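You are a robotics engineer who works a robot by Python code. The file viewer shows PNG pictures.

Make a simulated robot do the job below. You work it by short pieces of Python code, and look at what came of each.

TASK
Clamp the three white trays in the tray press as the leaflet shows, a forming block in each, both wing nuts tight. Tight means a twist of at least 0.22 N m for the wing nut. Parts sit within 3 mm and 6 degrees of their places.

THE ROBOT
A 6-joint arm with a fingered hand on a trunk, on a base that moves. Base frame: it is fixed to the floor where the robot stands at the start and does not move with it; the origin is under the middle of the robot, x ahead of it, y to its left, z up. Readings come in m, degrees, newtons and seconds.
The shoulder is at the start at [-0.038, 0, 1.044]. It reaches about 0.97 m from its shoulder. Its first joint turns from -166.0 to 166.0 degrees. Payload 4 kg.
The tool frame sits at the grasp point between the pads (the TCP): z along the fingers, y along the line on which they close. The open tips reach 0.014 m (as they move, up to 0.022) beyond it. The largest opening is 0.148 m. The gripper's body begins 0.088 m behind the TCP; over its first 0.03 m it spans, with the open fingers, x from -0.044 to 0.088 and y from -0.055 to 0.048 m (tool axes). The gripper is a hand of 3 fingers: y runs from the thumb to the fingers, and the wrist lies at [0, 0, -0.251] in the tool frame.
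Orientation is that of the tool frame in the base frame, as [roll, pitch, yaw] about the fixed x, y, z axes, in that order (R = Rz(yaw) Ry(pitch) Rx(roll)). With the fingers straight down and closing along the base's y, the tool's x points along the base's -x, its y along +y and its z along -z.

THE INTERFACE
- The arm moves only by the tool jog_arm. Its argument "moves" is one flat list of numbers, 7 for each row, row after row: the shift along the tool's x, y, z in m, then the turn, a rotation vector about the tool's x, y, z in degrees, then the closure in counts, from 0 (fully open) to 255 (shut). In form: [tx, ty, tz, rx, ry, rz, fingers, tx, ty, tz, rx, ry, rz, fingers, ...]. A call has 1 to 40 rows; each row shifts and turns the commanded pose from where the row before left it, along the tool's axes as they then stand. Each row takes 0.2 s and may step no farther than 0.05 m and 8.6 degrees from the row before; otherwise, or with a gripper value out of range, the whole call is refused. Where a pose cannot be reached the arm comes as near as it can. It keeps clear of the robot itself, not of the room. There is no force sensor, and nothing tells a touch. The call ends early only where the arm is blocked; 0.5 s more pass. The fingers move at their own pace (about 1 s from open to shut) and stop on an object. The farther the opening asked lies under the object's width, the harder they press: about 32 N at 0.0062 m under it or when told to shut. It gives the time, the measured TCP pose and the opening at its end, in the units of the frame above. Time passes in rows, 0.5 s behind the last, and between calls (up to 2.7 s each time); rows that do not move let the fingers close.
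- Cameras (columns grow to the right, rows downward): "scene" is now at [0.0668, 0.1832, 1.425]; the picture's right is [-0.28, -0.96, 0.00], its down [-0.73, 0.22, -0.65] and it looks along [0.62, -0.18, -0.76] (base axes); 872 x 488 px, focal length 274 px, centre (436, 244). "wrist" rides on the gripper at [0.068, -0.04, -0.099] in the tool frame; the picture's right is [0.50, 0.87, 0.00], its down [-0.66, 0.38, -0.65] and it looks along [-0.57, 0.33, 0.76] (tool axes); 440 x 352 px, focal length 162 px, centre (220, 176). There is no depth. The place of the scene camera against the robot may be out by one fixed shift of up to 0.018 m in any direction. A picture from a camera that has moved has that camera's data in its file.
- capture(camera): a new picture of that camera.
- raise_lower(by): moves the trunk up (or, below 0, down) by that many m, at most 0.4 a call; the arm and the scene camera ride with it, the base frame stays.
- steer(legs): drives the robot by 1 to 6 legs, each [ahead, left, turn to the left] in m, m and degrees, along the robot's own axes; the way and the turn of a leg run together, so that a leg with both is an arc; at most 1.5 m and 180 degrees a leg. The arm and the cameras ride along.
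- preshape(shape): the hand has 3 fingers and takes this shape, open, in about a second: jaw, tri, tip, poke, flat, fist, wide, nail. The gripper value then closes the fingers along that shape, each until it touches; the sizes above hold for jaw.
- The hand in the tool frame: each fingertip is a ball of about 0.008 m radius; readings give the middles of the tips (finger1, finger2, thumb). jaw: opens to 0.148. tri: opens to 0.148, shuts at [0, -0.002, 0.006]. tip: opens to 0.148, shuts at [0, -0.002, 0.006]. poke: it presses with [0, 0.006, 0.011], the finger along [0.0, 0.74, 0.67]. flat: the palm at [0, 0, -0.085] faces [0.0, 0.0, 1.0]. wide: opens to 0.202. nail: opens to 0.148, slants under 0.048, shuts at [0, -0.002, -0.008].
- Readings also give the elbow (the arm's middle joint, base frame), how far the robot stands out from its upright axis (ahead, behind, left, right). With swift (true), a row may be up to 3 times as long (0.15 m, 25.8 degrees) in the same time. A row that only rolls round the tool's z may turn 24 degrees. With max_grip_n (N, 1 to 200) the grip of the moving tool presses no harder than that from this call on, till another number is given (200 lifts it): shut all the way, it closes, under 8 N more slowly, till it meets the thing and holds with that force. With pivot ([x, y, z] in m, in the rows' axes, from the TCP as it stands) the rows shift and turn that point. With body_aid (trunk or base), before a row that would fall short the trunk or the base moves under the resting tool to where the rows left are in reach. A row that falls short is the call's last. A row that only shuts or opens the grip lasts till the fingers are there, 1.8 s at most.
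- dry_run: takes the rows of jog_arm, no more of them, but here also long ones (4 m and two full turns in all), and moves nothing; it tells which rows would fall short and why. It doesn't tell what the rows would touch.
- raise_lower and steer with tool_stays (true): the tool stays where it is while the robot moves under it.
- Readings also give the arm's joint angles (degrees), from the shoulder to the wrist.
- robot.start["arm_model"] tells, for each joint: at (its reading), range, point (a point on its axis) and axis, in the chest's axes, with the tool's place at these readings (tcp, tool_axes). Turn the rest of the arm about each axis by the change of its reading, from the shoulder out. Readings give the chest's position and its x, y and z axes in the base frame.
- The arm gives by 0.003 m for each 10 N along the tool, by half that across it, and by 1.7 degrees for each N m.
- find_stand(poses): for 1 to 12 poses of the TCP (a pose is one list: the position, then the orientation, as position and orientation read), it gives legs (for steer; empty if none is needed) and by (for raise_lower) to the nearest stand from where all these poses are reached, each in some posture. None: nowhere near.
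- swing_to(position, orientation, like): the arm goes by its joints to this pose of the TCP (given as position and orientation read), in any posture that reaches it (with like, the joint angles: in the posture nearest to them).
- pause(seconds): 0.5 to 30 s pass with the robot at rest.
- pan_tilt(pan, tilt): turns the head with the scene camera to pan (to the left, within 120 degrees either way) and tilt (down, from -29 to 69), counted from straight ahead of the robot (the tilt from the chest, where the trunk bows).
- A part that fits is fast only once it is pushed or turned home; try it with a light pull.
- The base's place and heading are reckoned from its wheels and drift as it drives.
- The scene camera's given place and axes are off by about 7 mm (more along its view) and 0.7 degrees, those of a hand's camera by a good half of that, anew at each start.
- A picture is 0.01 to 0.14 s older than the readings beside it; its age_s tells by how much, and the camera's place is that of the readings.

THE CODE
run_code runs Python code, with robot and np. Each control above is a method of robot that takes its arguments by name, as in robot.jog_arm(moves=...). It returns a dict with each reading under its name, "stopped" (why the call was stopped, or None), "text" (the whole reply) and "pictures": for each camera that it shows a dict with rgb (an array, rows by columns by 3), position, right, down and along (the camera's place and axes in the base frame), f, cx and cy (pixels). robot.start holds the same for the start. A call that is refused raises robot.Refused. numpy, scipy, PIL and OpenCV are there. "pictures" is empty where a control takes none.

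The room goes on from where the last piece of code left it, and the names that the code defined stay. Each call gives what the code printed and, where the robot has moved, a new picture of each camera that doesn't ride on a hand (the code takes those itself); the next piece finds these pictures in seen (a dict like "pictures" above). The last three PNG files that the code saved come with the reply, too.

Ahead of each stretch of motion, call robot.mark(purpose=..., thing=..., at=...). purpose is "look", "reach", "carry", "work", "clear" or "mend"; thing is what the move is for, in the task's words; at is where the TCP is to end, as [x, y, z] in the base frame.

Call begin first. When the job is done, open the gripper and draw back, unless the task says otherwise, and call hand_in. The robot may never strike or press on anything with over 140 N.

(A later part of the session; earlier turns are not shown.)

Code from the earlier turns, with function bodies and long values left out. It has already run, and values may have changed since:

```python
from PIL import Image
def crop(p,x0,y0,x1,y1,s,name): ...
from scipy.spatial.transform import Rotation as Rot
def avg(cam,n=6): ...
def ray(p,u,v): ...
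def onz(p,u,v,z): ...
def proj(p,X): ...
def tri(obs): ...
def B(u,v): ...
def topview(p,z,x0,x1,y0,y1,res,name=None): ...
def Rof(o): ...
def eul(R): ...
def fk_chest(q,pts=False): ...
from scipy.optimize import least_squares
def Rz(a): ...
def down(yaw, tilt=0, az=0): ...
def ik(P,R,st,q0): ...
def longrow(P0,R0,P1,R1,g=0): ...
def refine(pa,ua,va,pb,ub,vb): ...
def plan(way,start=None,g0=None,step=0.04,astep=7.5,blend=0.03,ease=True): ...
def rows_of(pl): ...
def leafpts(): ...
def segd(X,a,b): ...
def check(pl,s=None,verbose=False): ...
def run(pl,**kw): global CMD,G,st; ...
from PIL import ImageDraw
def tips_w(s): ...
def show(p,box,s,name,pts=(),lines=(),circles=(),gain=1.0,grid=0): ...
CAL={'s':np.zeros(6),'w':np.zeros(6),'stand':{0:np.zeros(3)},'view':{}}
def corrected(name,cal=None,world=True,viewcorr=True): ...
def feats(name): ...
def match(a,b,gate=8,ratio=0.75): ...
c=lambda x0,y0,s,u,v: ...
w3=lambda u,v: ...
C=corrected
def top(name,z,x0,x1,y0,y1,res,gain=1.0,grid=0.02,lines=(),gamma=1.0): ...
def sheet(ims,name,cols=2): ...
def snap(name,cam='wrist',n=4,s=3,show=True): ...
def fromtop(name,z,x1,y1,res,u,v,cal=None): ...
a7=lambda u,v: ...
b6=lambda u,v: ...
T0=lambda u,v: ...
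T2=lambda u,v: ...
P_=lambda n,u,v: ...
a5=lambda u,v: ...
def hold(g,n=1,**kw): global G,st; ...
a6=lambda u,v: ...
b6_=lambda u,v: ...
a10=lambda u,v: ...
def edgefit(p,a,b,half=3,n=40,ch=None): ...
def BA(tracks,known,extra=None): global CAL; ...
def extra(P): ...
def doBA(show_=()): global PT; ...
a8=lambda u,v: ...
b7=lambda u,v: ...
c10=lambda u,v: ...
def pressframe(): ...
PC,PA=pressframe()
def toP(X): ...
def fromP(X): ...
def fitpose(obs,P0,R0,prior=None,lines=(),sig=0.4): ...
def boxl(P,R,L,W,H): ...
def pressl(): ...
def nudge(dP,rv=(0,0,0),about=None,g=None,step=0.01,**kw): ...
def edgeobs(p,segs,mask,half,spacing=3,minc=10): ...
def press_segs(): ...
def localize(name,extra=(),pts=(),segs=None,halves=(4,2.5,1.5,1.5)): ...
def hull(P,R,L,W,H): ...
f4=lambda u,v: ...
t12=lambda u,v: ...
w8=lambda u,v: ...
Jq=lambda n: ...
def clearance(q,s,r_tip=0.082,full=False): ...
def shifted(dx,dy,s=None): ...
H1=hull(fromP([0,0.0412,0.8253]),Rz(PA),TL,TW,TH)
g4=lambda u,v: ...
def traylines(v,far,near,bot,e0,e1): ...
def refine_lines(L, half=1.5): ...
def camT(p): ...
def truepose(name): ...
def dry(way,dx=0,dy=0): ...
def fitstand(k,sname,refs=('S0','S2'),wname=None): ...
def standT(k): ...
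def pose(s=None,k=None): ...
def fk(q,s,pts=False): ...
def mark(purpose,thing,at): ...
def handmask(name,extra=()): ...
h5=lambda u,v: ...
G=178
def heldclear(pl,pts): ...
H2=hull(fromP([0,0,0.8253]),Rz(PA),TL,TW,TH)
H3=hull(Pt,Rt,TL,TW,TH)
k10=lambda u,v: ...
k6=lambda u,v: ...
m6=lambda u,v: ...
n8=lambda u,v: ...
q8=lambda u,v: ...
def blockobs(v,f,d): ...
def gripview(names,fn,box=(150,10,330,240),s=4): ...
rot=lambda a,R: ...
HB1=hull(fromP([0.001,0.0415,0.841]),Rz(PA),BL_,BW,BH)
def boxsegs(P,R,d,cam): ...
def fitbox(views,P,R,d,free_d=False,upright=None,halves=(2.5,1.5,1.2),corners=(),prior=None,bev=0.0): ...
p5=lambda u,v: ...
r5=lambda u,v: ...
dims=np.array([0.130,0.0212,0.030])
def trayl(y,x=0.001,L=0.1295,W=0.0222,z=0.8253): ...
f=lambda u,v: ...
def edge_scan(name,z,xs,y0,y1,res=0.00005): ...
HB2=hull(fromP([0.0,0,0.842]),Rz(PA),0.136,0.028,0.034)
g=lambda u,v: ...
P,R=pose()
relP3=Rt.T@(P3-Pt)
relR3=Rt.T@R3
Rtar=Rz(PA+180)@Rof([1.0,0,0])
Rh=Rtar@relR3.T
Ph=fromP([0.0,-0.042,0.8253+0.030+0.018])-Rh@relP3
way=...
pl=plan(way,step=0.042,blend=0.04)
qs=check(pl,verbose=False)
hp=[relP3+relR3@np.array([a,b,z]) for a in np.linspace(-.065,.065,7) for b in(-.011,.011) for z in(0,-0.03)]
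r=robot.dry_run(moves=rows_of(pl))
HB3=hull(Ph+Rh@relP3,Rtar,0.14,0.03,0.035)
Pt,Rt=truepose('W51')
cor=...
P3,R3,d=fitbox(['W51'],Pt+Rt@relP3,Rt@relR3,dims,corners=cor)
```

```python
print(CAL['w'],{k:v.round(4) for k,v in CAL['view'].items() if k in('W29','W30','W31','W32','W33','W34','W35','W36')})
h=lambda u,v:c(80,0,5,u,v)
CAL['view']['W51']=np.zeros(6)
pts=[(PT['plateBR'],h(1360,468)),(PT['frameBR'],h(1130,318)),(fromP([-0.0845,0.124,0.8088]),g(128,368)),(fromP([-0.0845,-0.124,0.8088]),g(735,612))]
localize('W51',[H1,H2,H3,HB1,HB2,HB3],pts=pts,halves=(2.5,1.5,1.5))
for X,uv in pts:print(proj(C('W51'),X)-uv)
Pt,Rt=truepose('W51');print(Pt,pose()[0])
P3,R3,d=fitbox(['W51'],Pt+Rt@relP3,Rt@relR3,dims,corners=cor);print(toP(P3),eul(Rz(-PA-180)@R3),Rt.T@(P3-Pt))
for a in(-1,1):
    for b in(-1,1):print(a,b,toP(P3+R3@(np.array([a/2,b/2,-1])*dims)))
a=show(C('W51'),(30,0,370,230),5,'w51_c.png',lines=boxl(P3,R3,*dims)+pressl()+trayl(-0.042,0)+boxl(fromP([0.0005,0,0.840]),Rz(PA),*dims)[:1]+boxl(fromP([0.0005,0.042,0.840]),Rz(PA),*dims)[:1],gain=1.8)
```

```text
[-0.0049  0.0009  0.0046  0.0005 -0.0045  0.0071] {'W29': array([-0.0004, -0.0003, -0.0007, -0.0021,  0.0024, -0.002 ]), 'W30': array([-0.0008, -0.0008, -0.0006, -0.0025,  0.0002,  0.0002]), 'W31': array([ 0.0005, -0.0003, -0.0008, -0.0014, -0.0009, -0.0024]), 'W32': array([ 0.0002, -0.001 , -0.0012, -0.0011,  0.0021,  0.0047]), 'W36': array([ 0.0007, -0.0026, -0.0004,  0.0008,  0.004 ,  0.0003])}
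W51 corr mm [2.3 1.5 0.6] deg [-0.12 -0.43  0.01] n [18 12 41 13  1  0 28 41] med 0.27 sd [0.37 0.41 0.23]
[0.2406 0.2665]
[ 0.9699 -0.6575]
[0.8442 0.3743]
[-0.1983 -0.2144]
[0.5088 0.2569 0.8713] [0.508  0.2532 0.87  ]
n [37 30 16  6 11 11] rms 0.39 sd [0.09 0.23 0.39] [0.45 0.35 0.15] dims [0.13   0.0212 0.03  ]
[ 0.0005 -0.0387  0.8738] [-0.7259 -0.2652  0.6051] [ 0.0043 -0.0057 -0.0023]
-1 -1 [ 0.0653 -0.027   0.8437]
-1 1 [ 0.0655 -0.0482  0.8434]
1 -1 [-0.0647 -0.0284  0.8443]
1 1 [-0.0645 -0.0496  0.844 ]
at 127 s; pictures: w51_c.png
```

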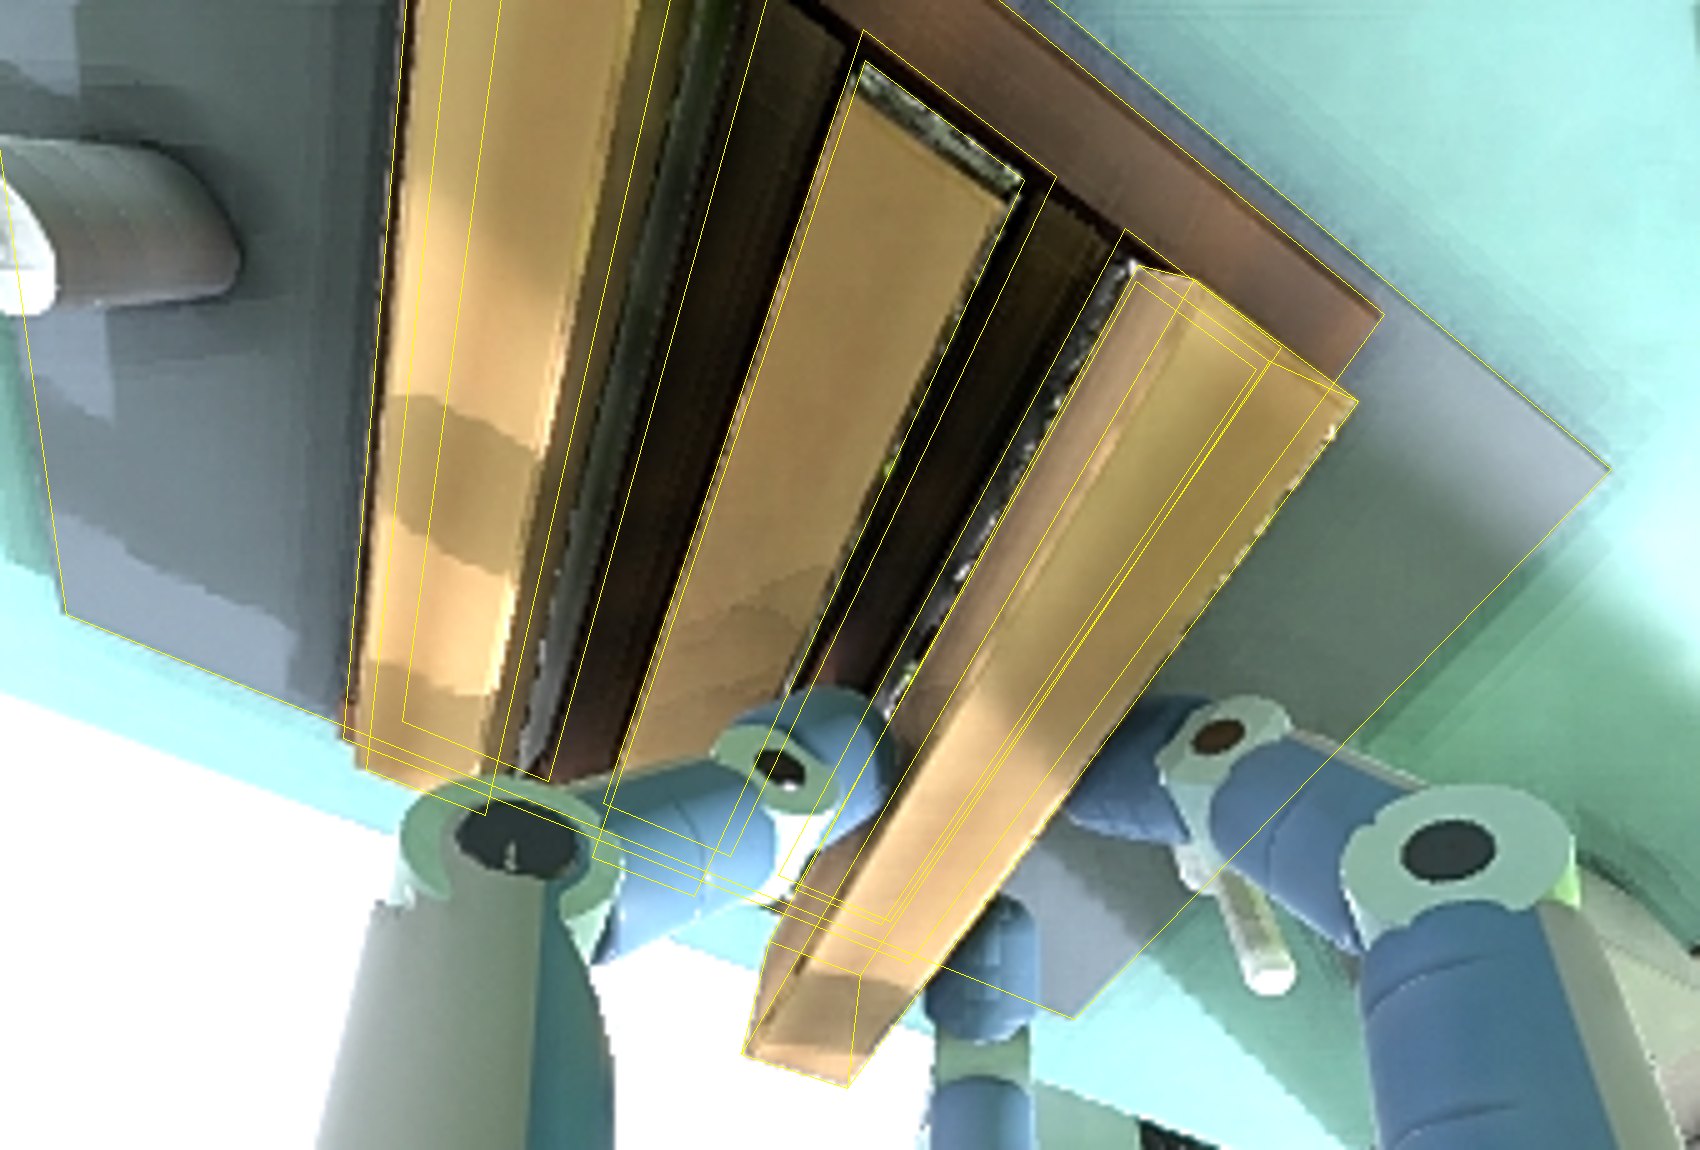

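```python
k7=lambda u,v:c(130,20,7,u,v);k9=lambda u,v:c(180,0,9,u,v)
cor2=[('W47',(-1,-1,1),k7(858,266)),('W47',(-1,1,1),k7(1008,378)),('W47',(1,-1,1),k7(403,1060)),('W47',(1,1,1),k7(511,1108)),('W51',(1,1,1),k9(180,165)),('W51',(1,-1,1),k9(462,368))]
ob=cor2
for a,b in((1,1),(1,-1)):
    o=[(C(v),*uv) for v,k,uv in cor2 if k==(a,b,1)];X,r=tri(o);print(toP(X),r)
def fz(x):
    P=fromP([x[0],x[1],x[2]]);R=Rz(PA+x[3]);return np.concatenate([proj(C(v),P+R@np.array([k[0]*x[4]/2,k[1]*x[5]/2,0]))-uv for v,k,uv in cor2])
s=least_squares(fz,[0,0,0.84,0,0.128,0.021],x_scale=[.001,.001,.001,1,.001,.001]);print(s.x,s.fun.round(2))
p=C('W51')
for nm,uv in [('M flap outer L',(205,112)),('M flap outer R',(488,315)),('R corner',(690,468)),('R rim',(555,725)),('R rim',(380,1035)),('R rim',(285,1215))]:print(nm,toP(onz(p,*k9(*uv),0.8253)))
sheet([top('W47',s.x[2],0.43,0.60,0.235,0.365,0.00016,1.3,0.01,lines=boxl(fromP(s.x[:3]),Rz(PA+s.x[3]),s.x[4],s.x[5],0.03)[:1]),top('W51',s.x[2],0.43,0.60,0.235,0.365,0.00016,2.0,0.01,lines=boxl(fromP(s.x[:3]),Rz(PA+s.x[3]),s.x[4],s.x[5],0.03)[:1])],'top51.png')
```

```text
[0.0624 0.01   0.8436] [array([0.4, 0.2]), array([1. , 0.4])]
[ 0.0626 -0.0104  0.8432] [array([0.5, 0.1]), array([1. , 0.4])]
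[-0.0012 -0.0005  0.8434  0.6542  0.1272  0.0207] [ 0.23  0.07 -0.22 -0.09  0.76  0.29  0.82  0.14  0.19  0.05  0.59  0.13]
M flap outer L [0.0661 0.0126 0.8253]
M flap outer R [ 0.0665 -0.0104  0.8253]
R corner [ 0.0664 -0.029   0.8253]
R rim [ 0.0467 -0.0295  0.8253]
R rim [ 0.0165 -0.0293  0.8253]
R rim [-0.0047 -0.0297  0.8253]
at 127 s; pictures: top51.png
```

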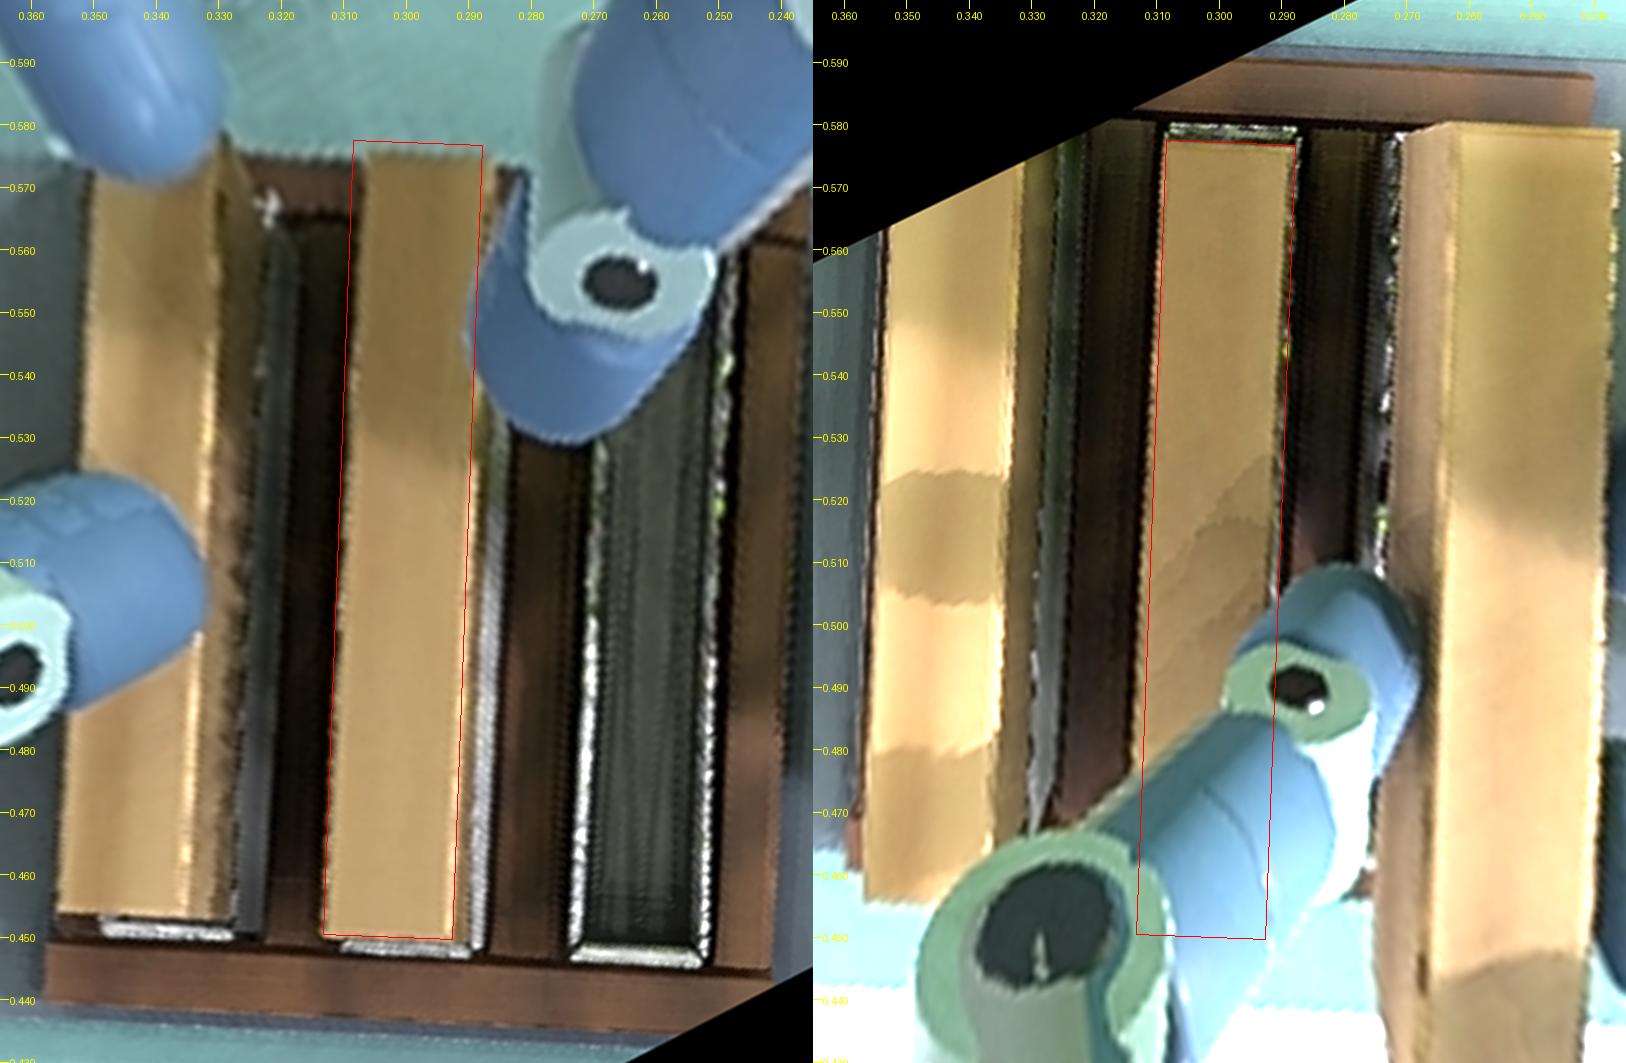

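```python
dims=np.array([0.1275,0.0208,0.0300])
P3,R3,d=fitbox(['W51'],Pt+Rt@relP3,Rt@relR3,dims,corners=cor);print(toP(P3),eul(Rz(-PA-180)@R3),Rt.T@(P3-Pt))
bot=P3-R3[:,2]*0.031;print(toP(bot))
Rtar=Rz(PA+180+0.1)@Rof([0.3,0.0,0]);Q=Rtar@R3.T
bt=fromP([-0.0003,-0.0416,0.8253+0.004])
P,R=pose()
P1=bt+Q@(Pt-bot)+(P-Pt);R1=Q@R
print(P1-P,eul(R1))
pl=plan([(P1,R1,G)],step=0.007,astep=3);check(pl)
run(pl)
snap('W52',show=False)
CAL['view']['W52']=CAL['view']['W51'].copy()
HB3=hull(bt+[0,0,0.031],Rtar,0.14,0.03,0.035)
localize('W52',[H1,H2,H3,HB1,HB2,HB3],halves=(3,2,1.5,1.5))
relP3=Rt.T@(P3-Pt);relR3=Rt.T@R3
Pt,Rt=truepose('W52')
P3,R3,d=fitbox(['W52'],Pt+Rt@relP3,Rt@relR3,dims);print(toP(P3),eul(Rz(-PA-180)@R3),Rt.T@(P3-Pt),toP(P3-R3[:,2]*0.031))
a=show(C('W52'),(30,0,370,230),5,'w52_a.png',lines=boxl(P3,R3,*dims)+pressl()[:2],gain=1.8)
a=show(C('W52'),(180,0,320,150),9,'w52_b.png',gain=2.2)
```

```text
n [36 30 16  6 11 11] rms 0.38 sd [0.09 0.23 0.39] [0.45 0.36 0.15] dims [0.1275 0.0208 0.03  ]
[ 0.0017 -0.0381  0.8756] [-0.6079 -0.3337  0.5599] [ 0.0054 -0.0064 -0.004 ]
[ 0.0015 -0.0377  0.8446]
[-0.0022 -0.0033 -0.0153] [-179.1998   -0.9551   -4.1181]
rows 4 ik err 0.0 leaflet clearance ('f1', 0.11, array([0.506, 0.25 , 0.855])) q end [-44.  37.   0. 127. -14.  12. 152.]
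t 128.7 pos [0.5042 0.251  0.8549] ori [-178.9, -1.0, -4.1] err mm [-1.6  1.1  0.2] deg [ 0.3  -0.07  0.05] open 0.0278 tips [[0.0173, 0.0116, 0.0062], [-0.0191, 0.011, 0.0065], [0.0003, -0.0239, 0.0063]] q [-44.5, 36.5, 0.0, 127.0, -13.1, 12.5, 151.7]
W52 corr mm [ 2.7  0.9 -1.5] deg [ 0.02 -0.23 -0.09] n [18 20 41 10  0  0 25 45] med 0.21 sd [0.37 0.42 0.24]
n [36 29 14  6 11 10] rms 0.22 sd [0.1  0.3  0.46] [0.56 0.43 0.18] dims [0.1275 0.0208 0.03  ]
[-0.0006 -0.0407  0.8601] [-0.3617 -0.2745 -0.8527] [ 0.0053 -0.0063 -0.0036] [-0.0008 -0.0405  0.8291]
at 129 s; pictures: scene, w52_a.png, w52_b.png
```

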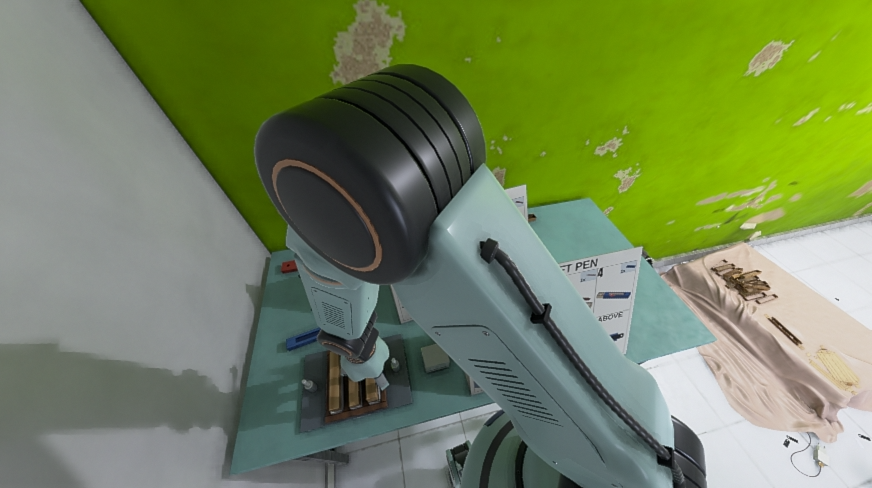

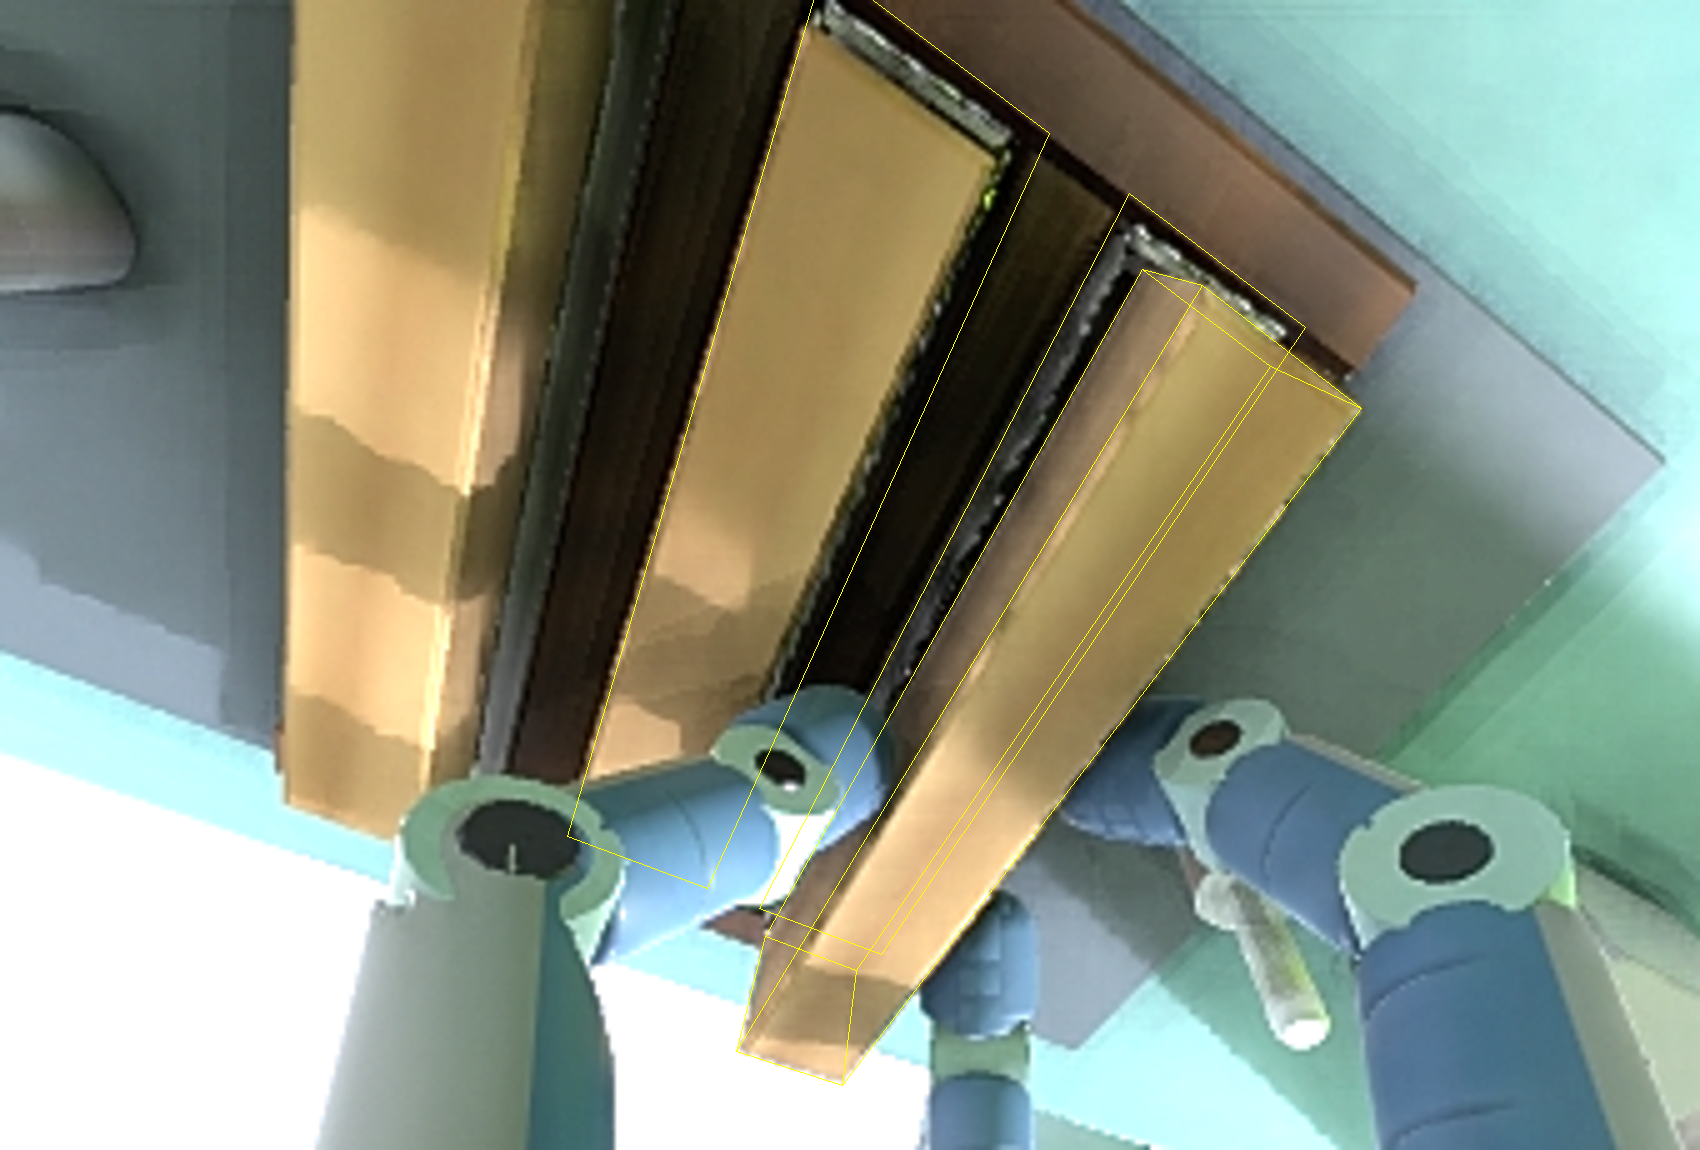

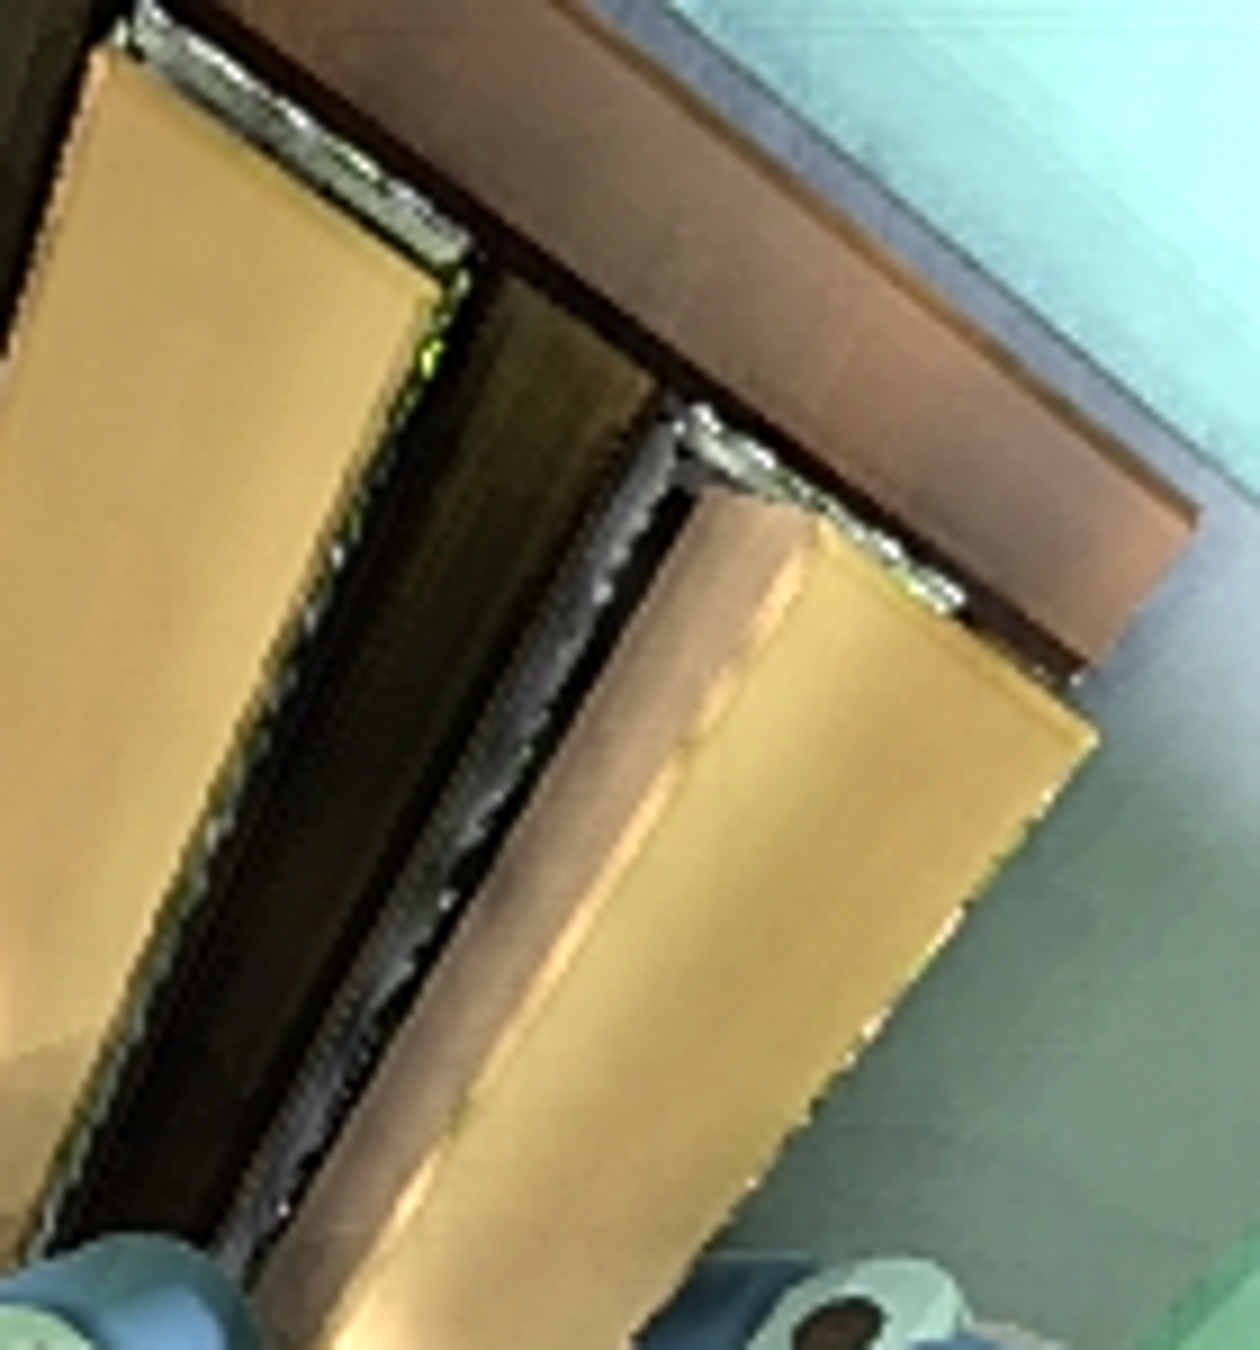

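```python
p=C('W52')
for nm,uv in [('flap L',(700,408)),('flap R',(965,597)),('flap inner',(700,450)),('rim',(607,578)),('rim',(483,825)),('rim',(448,898)),('rim',(285,1208))]:print(nm,toP(onz(p,*k9(*uv),0.8253)))
for a in(-1,1):
    for b in(-1,1):print(a,b,toP(P3+R3@(np.array([a/2,b/2,-1.03])*dims)))
P,R=pose();bot=P3-R3[:,2]*0.031
Q=Rot.from_rotvec(np.radians([0,0,0.85])).as_matrix()
d=Rz(PA)@np.array([0.0003,-0.0010,0])
P1=bot+Q@(P-bot)+d;R1=Q@R
pl=plan([(P1+[0,0,-0.0005],R1,G),(P1+[0,0,-0.010],R1,G)],step=0.003,astep=1,blend=0.0005)
run(pl)
snap('W53',show=False)
CAL['view']['W53']=CAL['view']['W52'].copy()
HB3=hull(bt+[0,0,0.021],Rtar,0.14,0.03,0.035)
localize('W53',[H1,H2,H3,HB1,HB2,HB3],halves=(3,2,1.5,1.5))
relP3=Rt.T@(P3-Pt);relR3=Rt.T@R3
Pt,Rt=truepose('W53')
P3,R3=Pt+Rt@relP3,Rt@relR3;print(toP(P3),eul(Rz(-PA-180)@R3))
a=show(C('W53'),(140,0,330,230),6,'w53_a.png',lines=boxl(P3,R3,*dims),gain=1.8)
```

```text
flap L [ 0.0665 -0.0289  0.8253]
flap R [ 0.067  -0.0525  0.8253]
flap inner [ 0.0647 -0.0303  0.8253]
rim [ 0.0555 -0.0288  0.8253]
rim [ 0.0373 -0.0293  0.8253]
rim [ 0.0313 -0.0296  0.8253]
rim [ 0.0006 -0.0299  0.8253]
-1 -1 [ 0.0631 -0.031   0.829 ]
-1 1 [ 0.0628 -0.0518  0.8288]
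1 -1 [-0.0644 -0.0291  0.8296]
1 1 [-0.0647 -0.0499  0.8294]
t 130.2 pos [0.5049 0.2514 0.8472] ori [-178.9, -1.0, -3.5] err mm [0.3 1.5 2.3] deg [ 0.   -0.   -0.25] open 0.0277 tips [[0.0183, 0.0108, 0.0059], [-0.0188, 0.0127, 0.0058], [0.0003, -0.0239, 0.0063]] q [-44.3, 38.0, 0.0, 126.6, -14.2, 11.4, 152.1]
W53 corr mm [ 1.8  0.8 -1.3] deg [ 0.17 -0.08 -0.02] n [20 21 41  9  0  1 25 46] med 0.18 sd [0.33 0.37 0.25]
[ 0.0001 -0.0423  0.8503] [-0.5463 -0.363  -0.2529]
at 130 s; pictures: scene, w53_a.png
```

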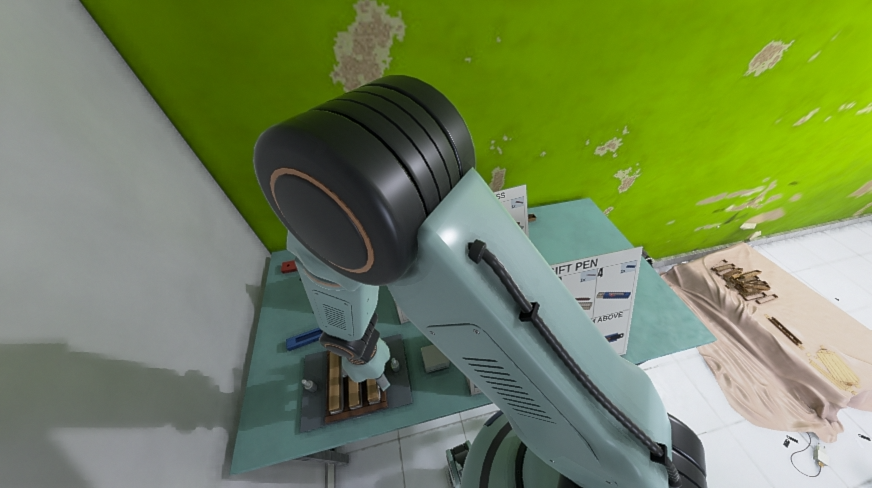

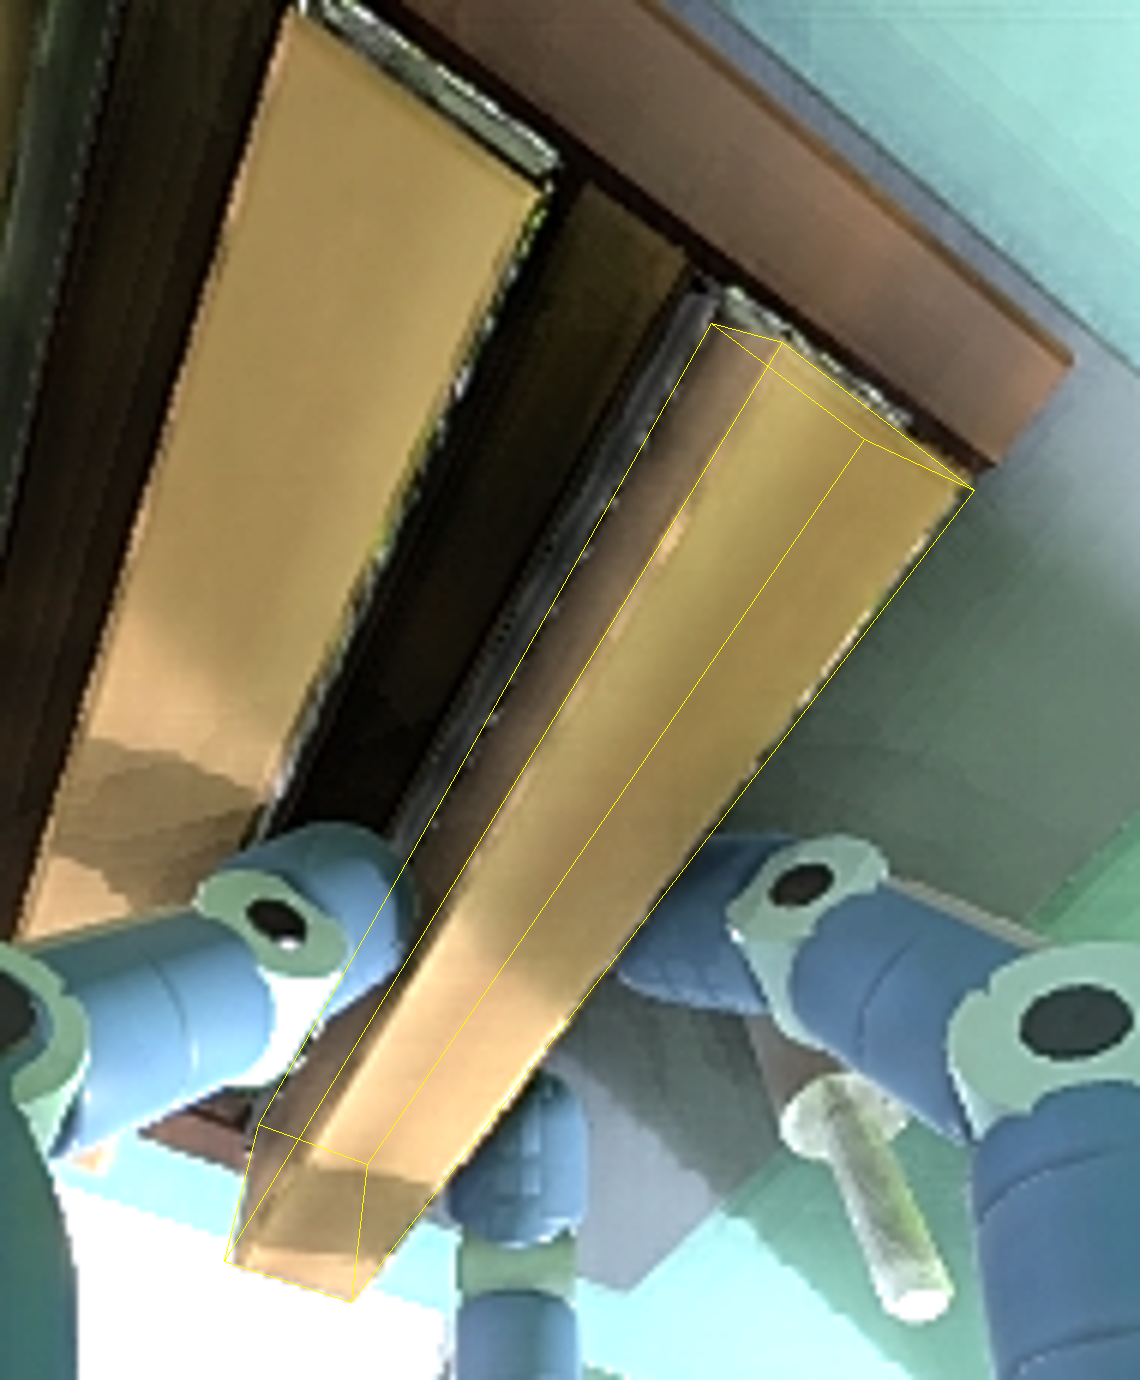

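```python
P,R=pose()
mark('clear','third forming block',P+[0,0,0.07])
hold(187,2)
pl=plan([(P+[0,-0.001,0.025],R,187),(P+[0,-0.001,0.07],R,180)],step=0.025);run(pl)
snap('W54',show=False)
CAL['view']['W54']=CAL['view']['W53'].copy()
HB3=hull(fromP([0.0,-0.042,0.843]),Rz(PA),0.136,0.028,0.034)
localize('W54',[H1,H2,H3,HB1,HB2,HB3])
L=sum([boxl(fromP([0.0,y,0.842]),Rz(PA),*dims)[:1] for y in(-0.042,0,0.042)],[])
show(C('W54'),(50,0,330,220),6,'w54_a.png',lines=L+pressl()[3:],gain=1.6)
```

```text
t 131.4 stopped None pos [0.5067, 0.2442, 0.8461] [-178.9, -1.0, -3.6] open 0.0403 tips [[0.0239, 0.0146, 0.0065], [-0.0236, 0.0138, 0.0061], [0.0, -0.0276, 0.0061]]
t 132.7 pos [0.5049 0.2513 0.9183] ori [-178.8, -1.0, -3.6] err mm [0.  0.9 1.1] deg [ 0.1  -0.01 -0.1 ] open 0.0424 tips [[0.0245, 0.0146, 0.0057], [-0.0261, 0.0147, 0.0065], [0.0005, -0.0292, 0.0057]] q [-45.0, 27.0, 0.0, 127.8, -7.9, 21.0, 146.3]
W54 corr mm [ 2.5  0.1 -0.1] deg [ 0.02 -0.3  -0.07] n [20 22 36 19  1 23 24 38] med 0.2 sd [0.5  0.51 0.31]
at 133 s; pictures: scene, w54_a.png
```

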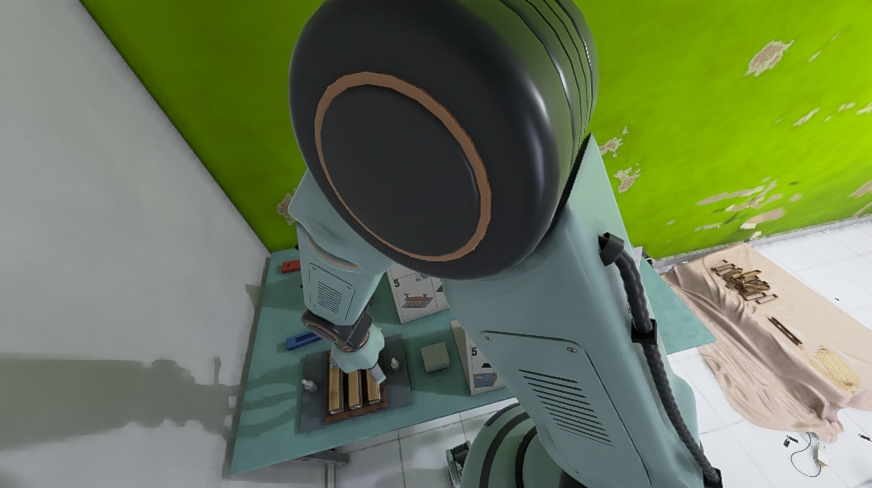

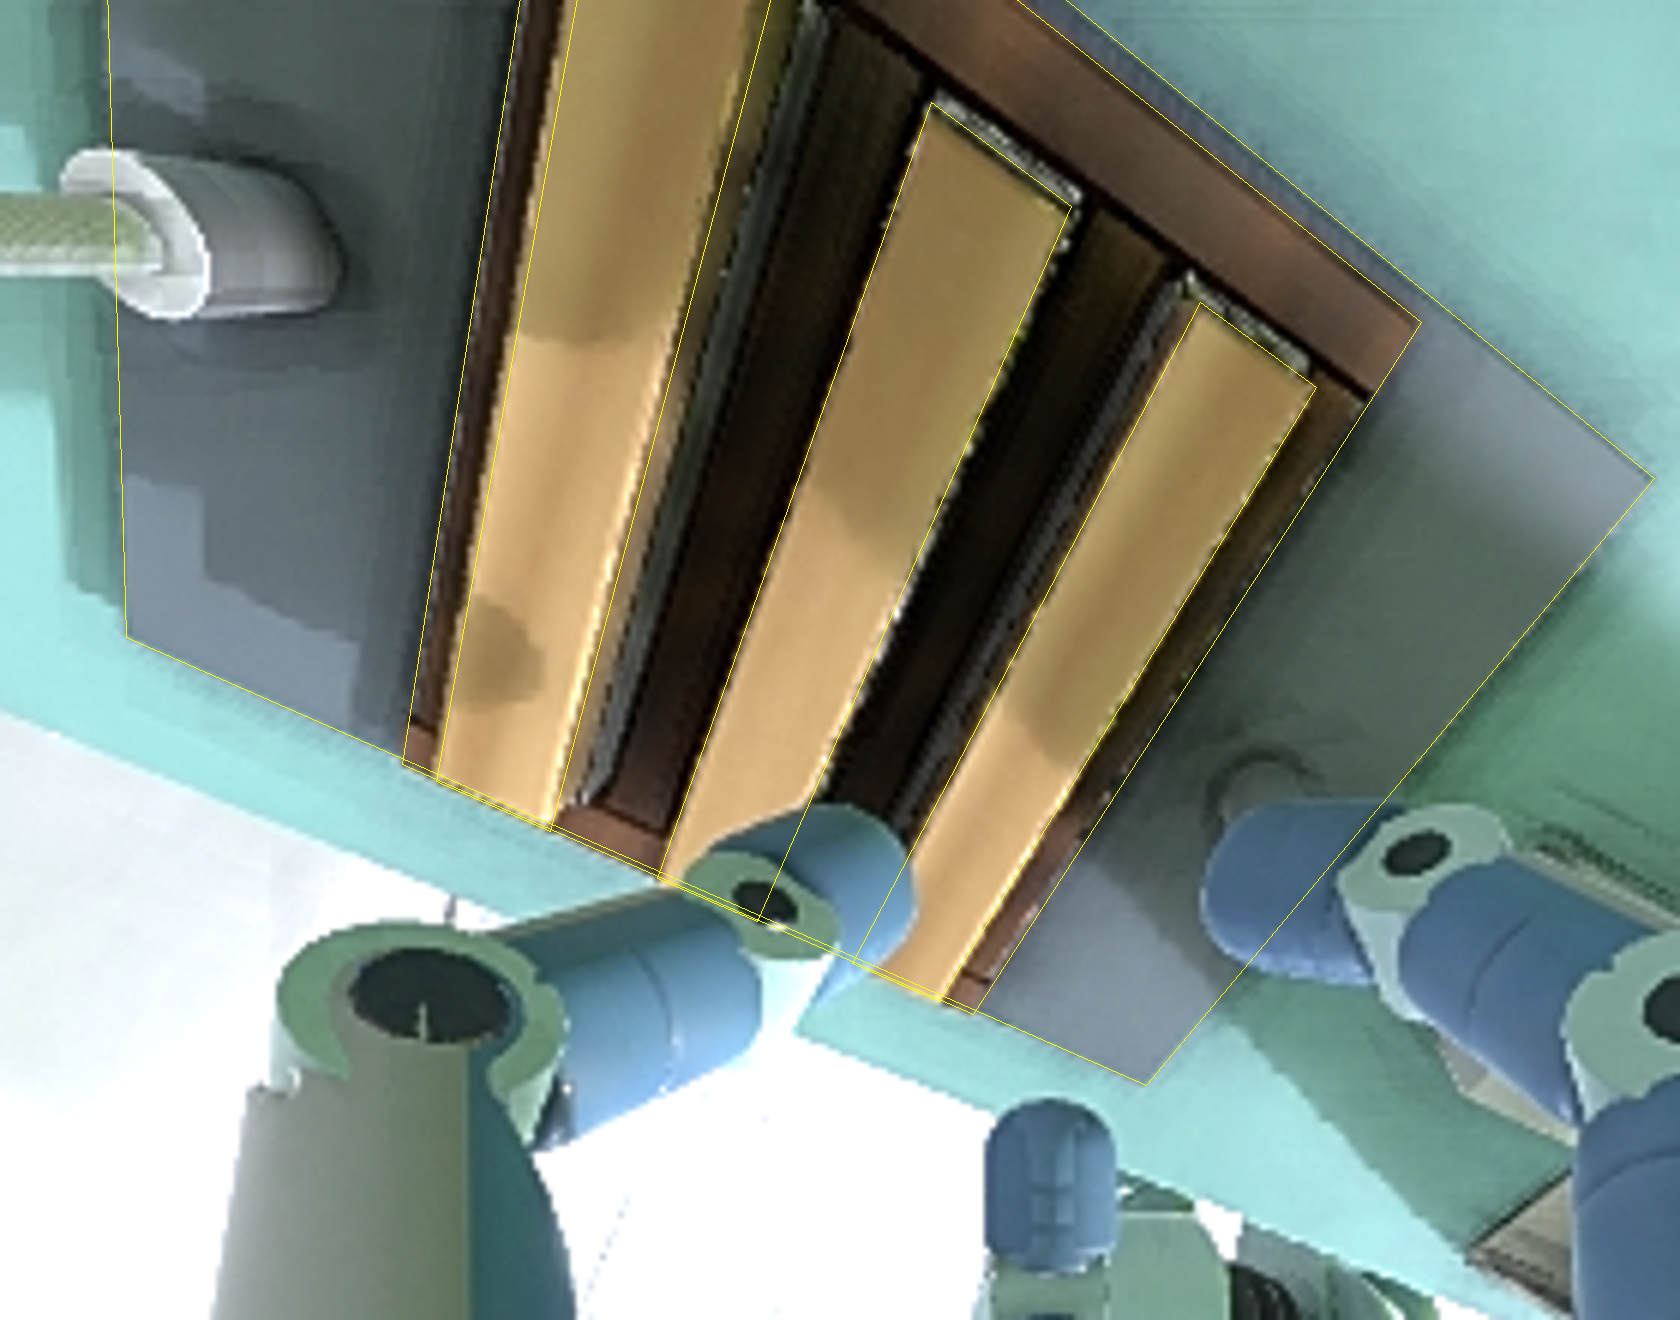

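```python
def crops(X,names,half=22,s=8,gain=1.4,lines=(),circ=(),pts=(),file='cr.png',cols=4):
    ims=[];info=[]
    for n in names:
        p=C(n);uv=proj(p,X);H_,W_=p['rgb'].shape[:2]
        if (np.array(X)-p['position'])@p['along']<0.02 or not(-5<uv[0]<W_+5 and -5<uv[1]<H_+5):continue
        x0=int(np.clip(uv[0]-half,0,W_-2*half));y0=int(np.clip(uv[1]-half,0,H_-2*half))
        im=show(p,(x0,y0,x0+2*half,y0+2*half),s,None,lines=lines,pts=pts,gain=gain);ImageDraw.Draw(im).text((4,4),'%s %d %d'%(n,x0,y0),fill='yellow');ims.append(im);info.append((n,x0,y0))
    w=2*half*s;rows=(len(ims)+cols-1)//cols;o=Image.new('RGB',(w*cols,w*max(rows,1)))
    for i,im in enumerate(ims):o.paste(im,((i%cols)*w,(i//cols)*w))
    o.save(file);return info
def ring(Cn,r,n=32): return [np.array(Cn)+[r*np.cos(t),r*np.sin(t),0] for t in np.linspace(0,2*np.pi,n+1)]
def studl(y,x=0,zt=0.879,zs=0.841,r=0.004,rs=0.009): return [ring(fromP([x,y,zt]),r),ring(fromP([x,y,zs]),rs),ring(fromP([x,y,0.8088]),rs)]
loc=[n for n in CAL['view'] if n.startswith('W')];print(loc)
names=['W29','W31','W39','W40','W43','W44','W45','W46','W47','W51','W52','W53','W54','W19','W20','W21','W25','W26']
names=[n for n in names if n in CAL['view']]
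print(crops(fromP([0,-0.1,0.855]),names,half=50,s=4,lines=studl(-0.1),file='studR.png'))
print(crops(fromP([0,0.1,0.855]),names,half=50,s=4,lines=studl(0.1),file='studL.png'))
```

```text
['W0', 'W1', 'W14', 'W2', 'W3', 'W4', 'W5', 'W6', 'W7', 'W15', 'W16', 'W19', 'W20', 'W21', 'W29', 'W30', 'W31', 'W32', 'W36', 'W37', 'W38', 'W39', 'W40', 'W43', 'W44', 'W45', 'W46', 'W47', 'W51', 'W52', 'W53', 'W54']
[('W29', 75, 120), ('W31', 64, 128), ('W43', 10, 40), ('W44', 10, 38), ('W45', 0, 40), ('W46', 0, 48), ('W47', 59, 27), ('W51', 230, 129), ('W52', 235, 137), ('W53', 236, 146), ('W54', 218, 100), ('W19', 0, 20), ('W20', 0, 32), ('W21', 0, 32)]
[('W29', 273, 192), ('W31', 275, 197), ('W39', 216, 169), ('W40', 217, 170), ('W43', 248, 133), ('W44', 262, 158), ('W45', 269, 170), ('W46', 270, 176), ('W47', 247, 130), ('W51', 0, 0), ('W54', 11, 0), ('W19', 281, 161), ('W20', 289, 171), ('W21', 289, 172)]
at 133 s; pictures: studR.png, studL.png
```

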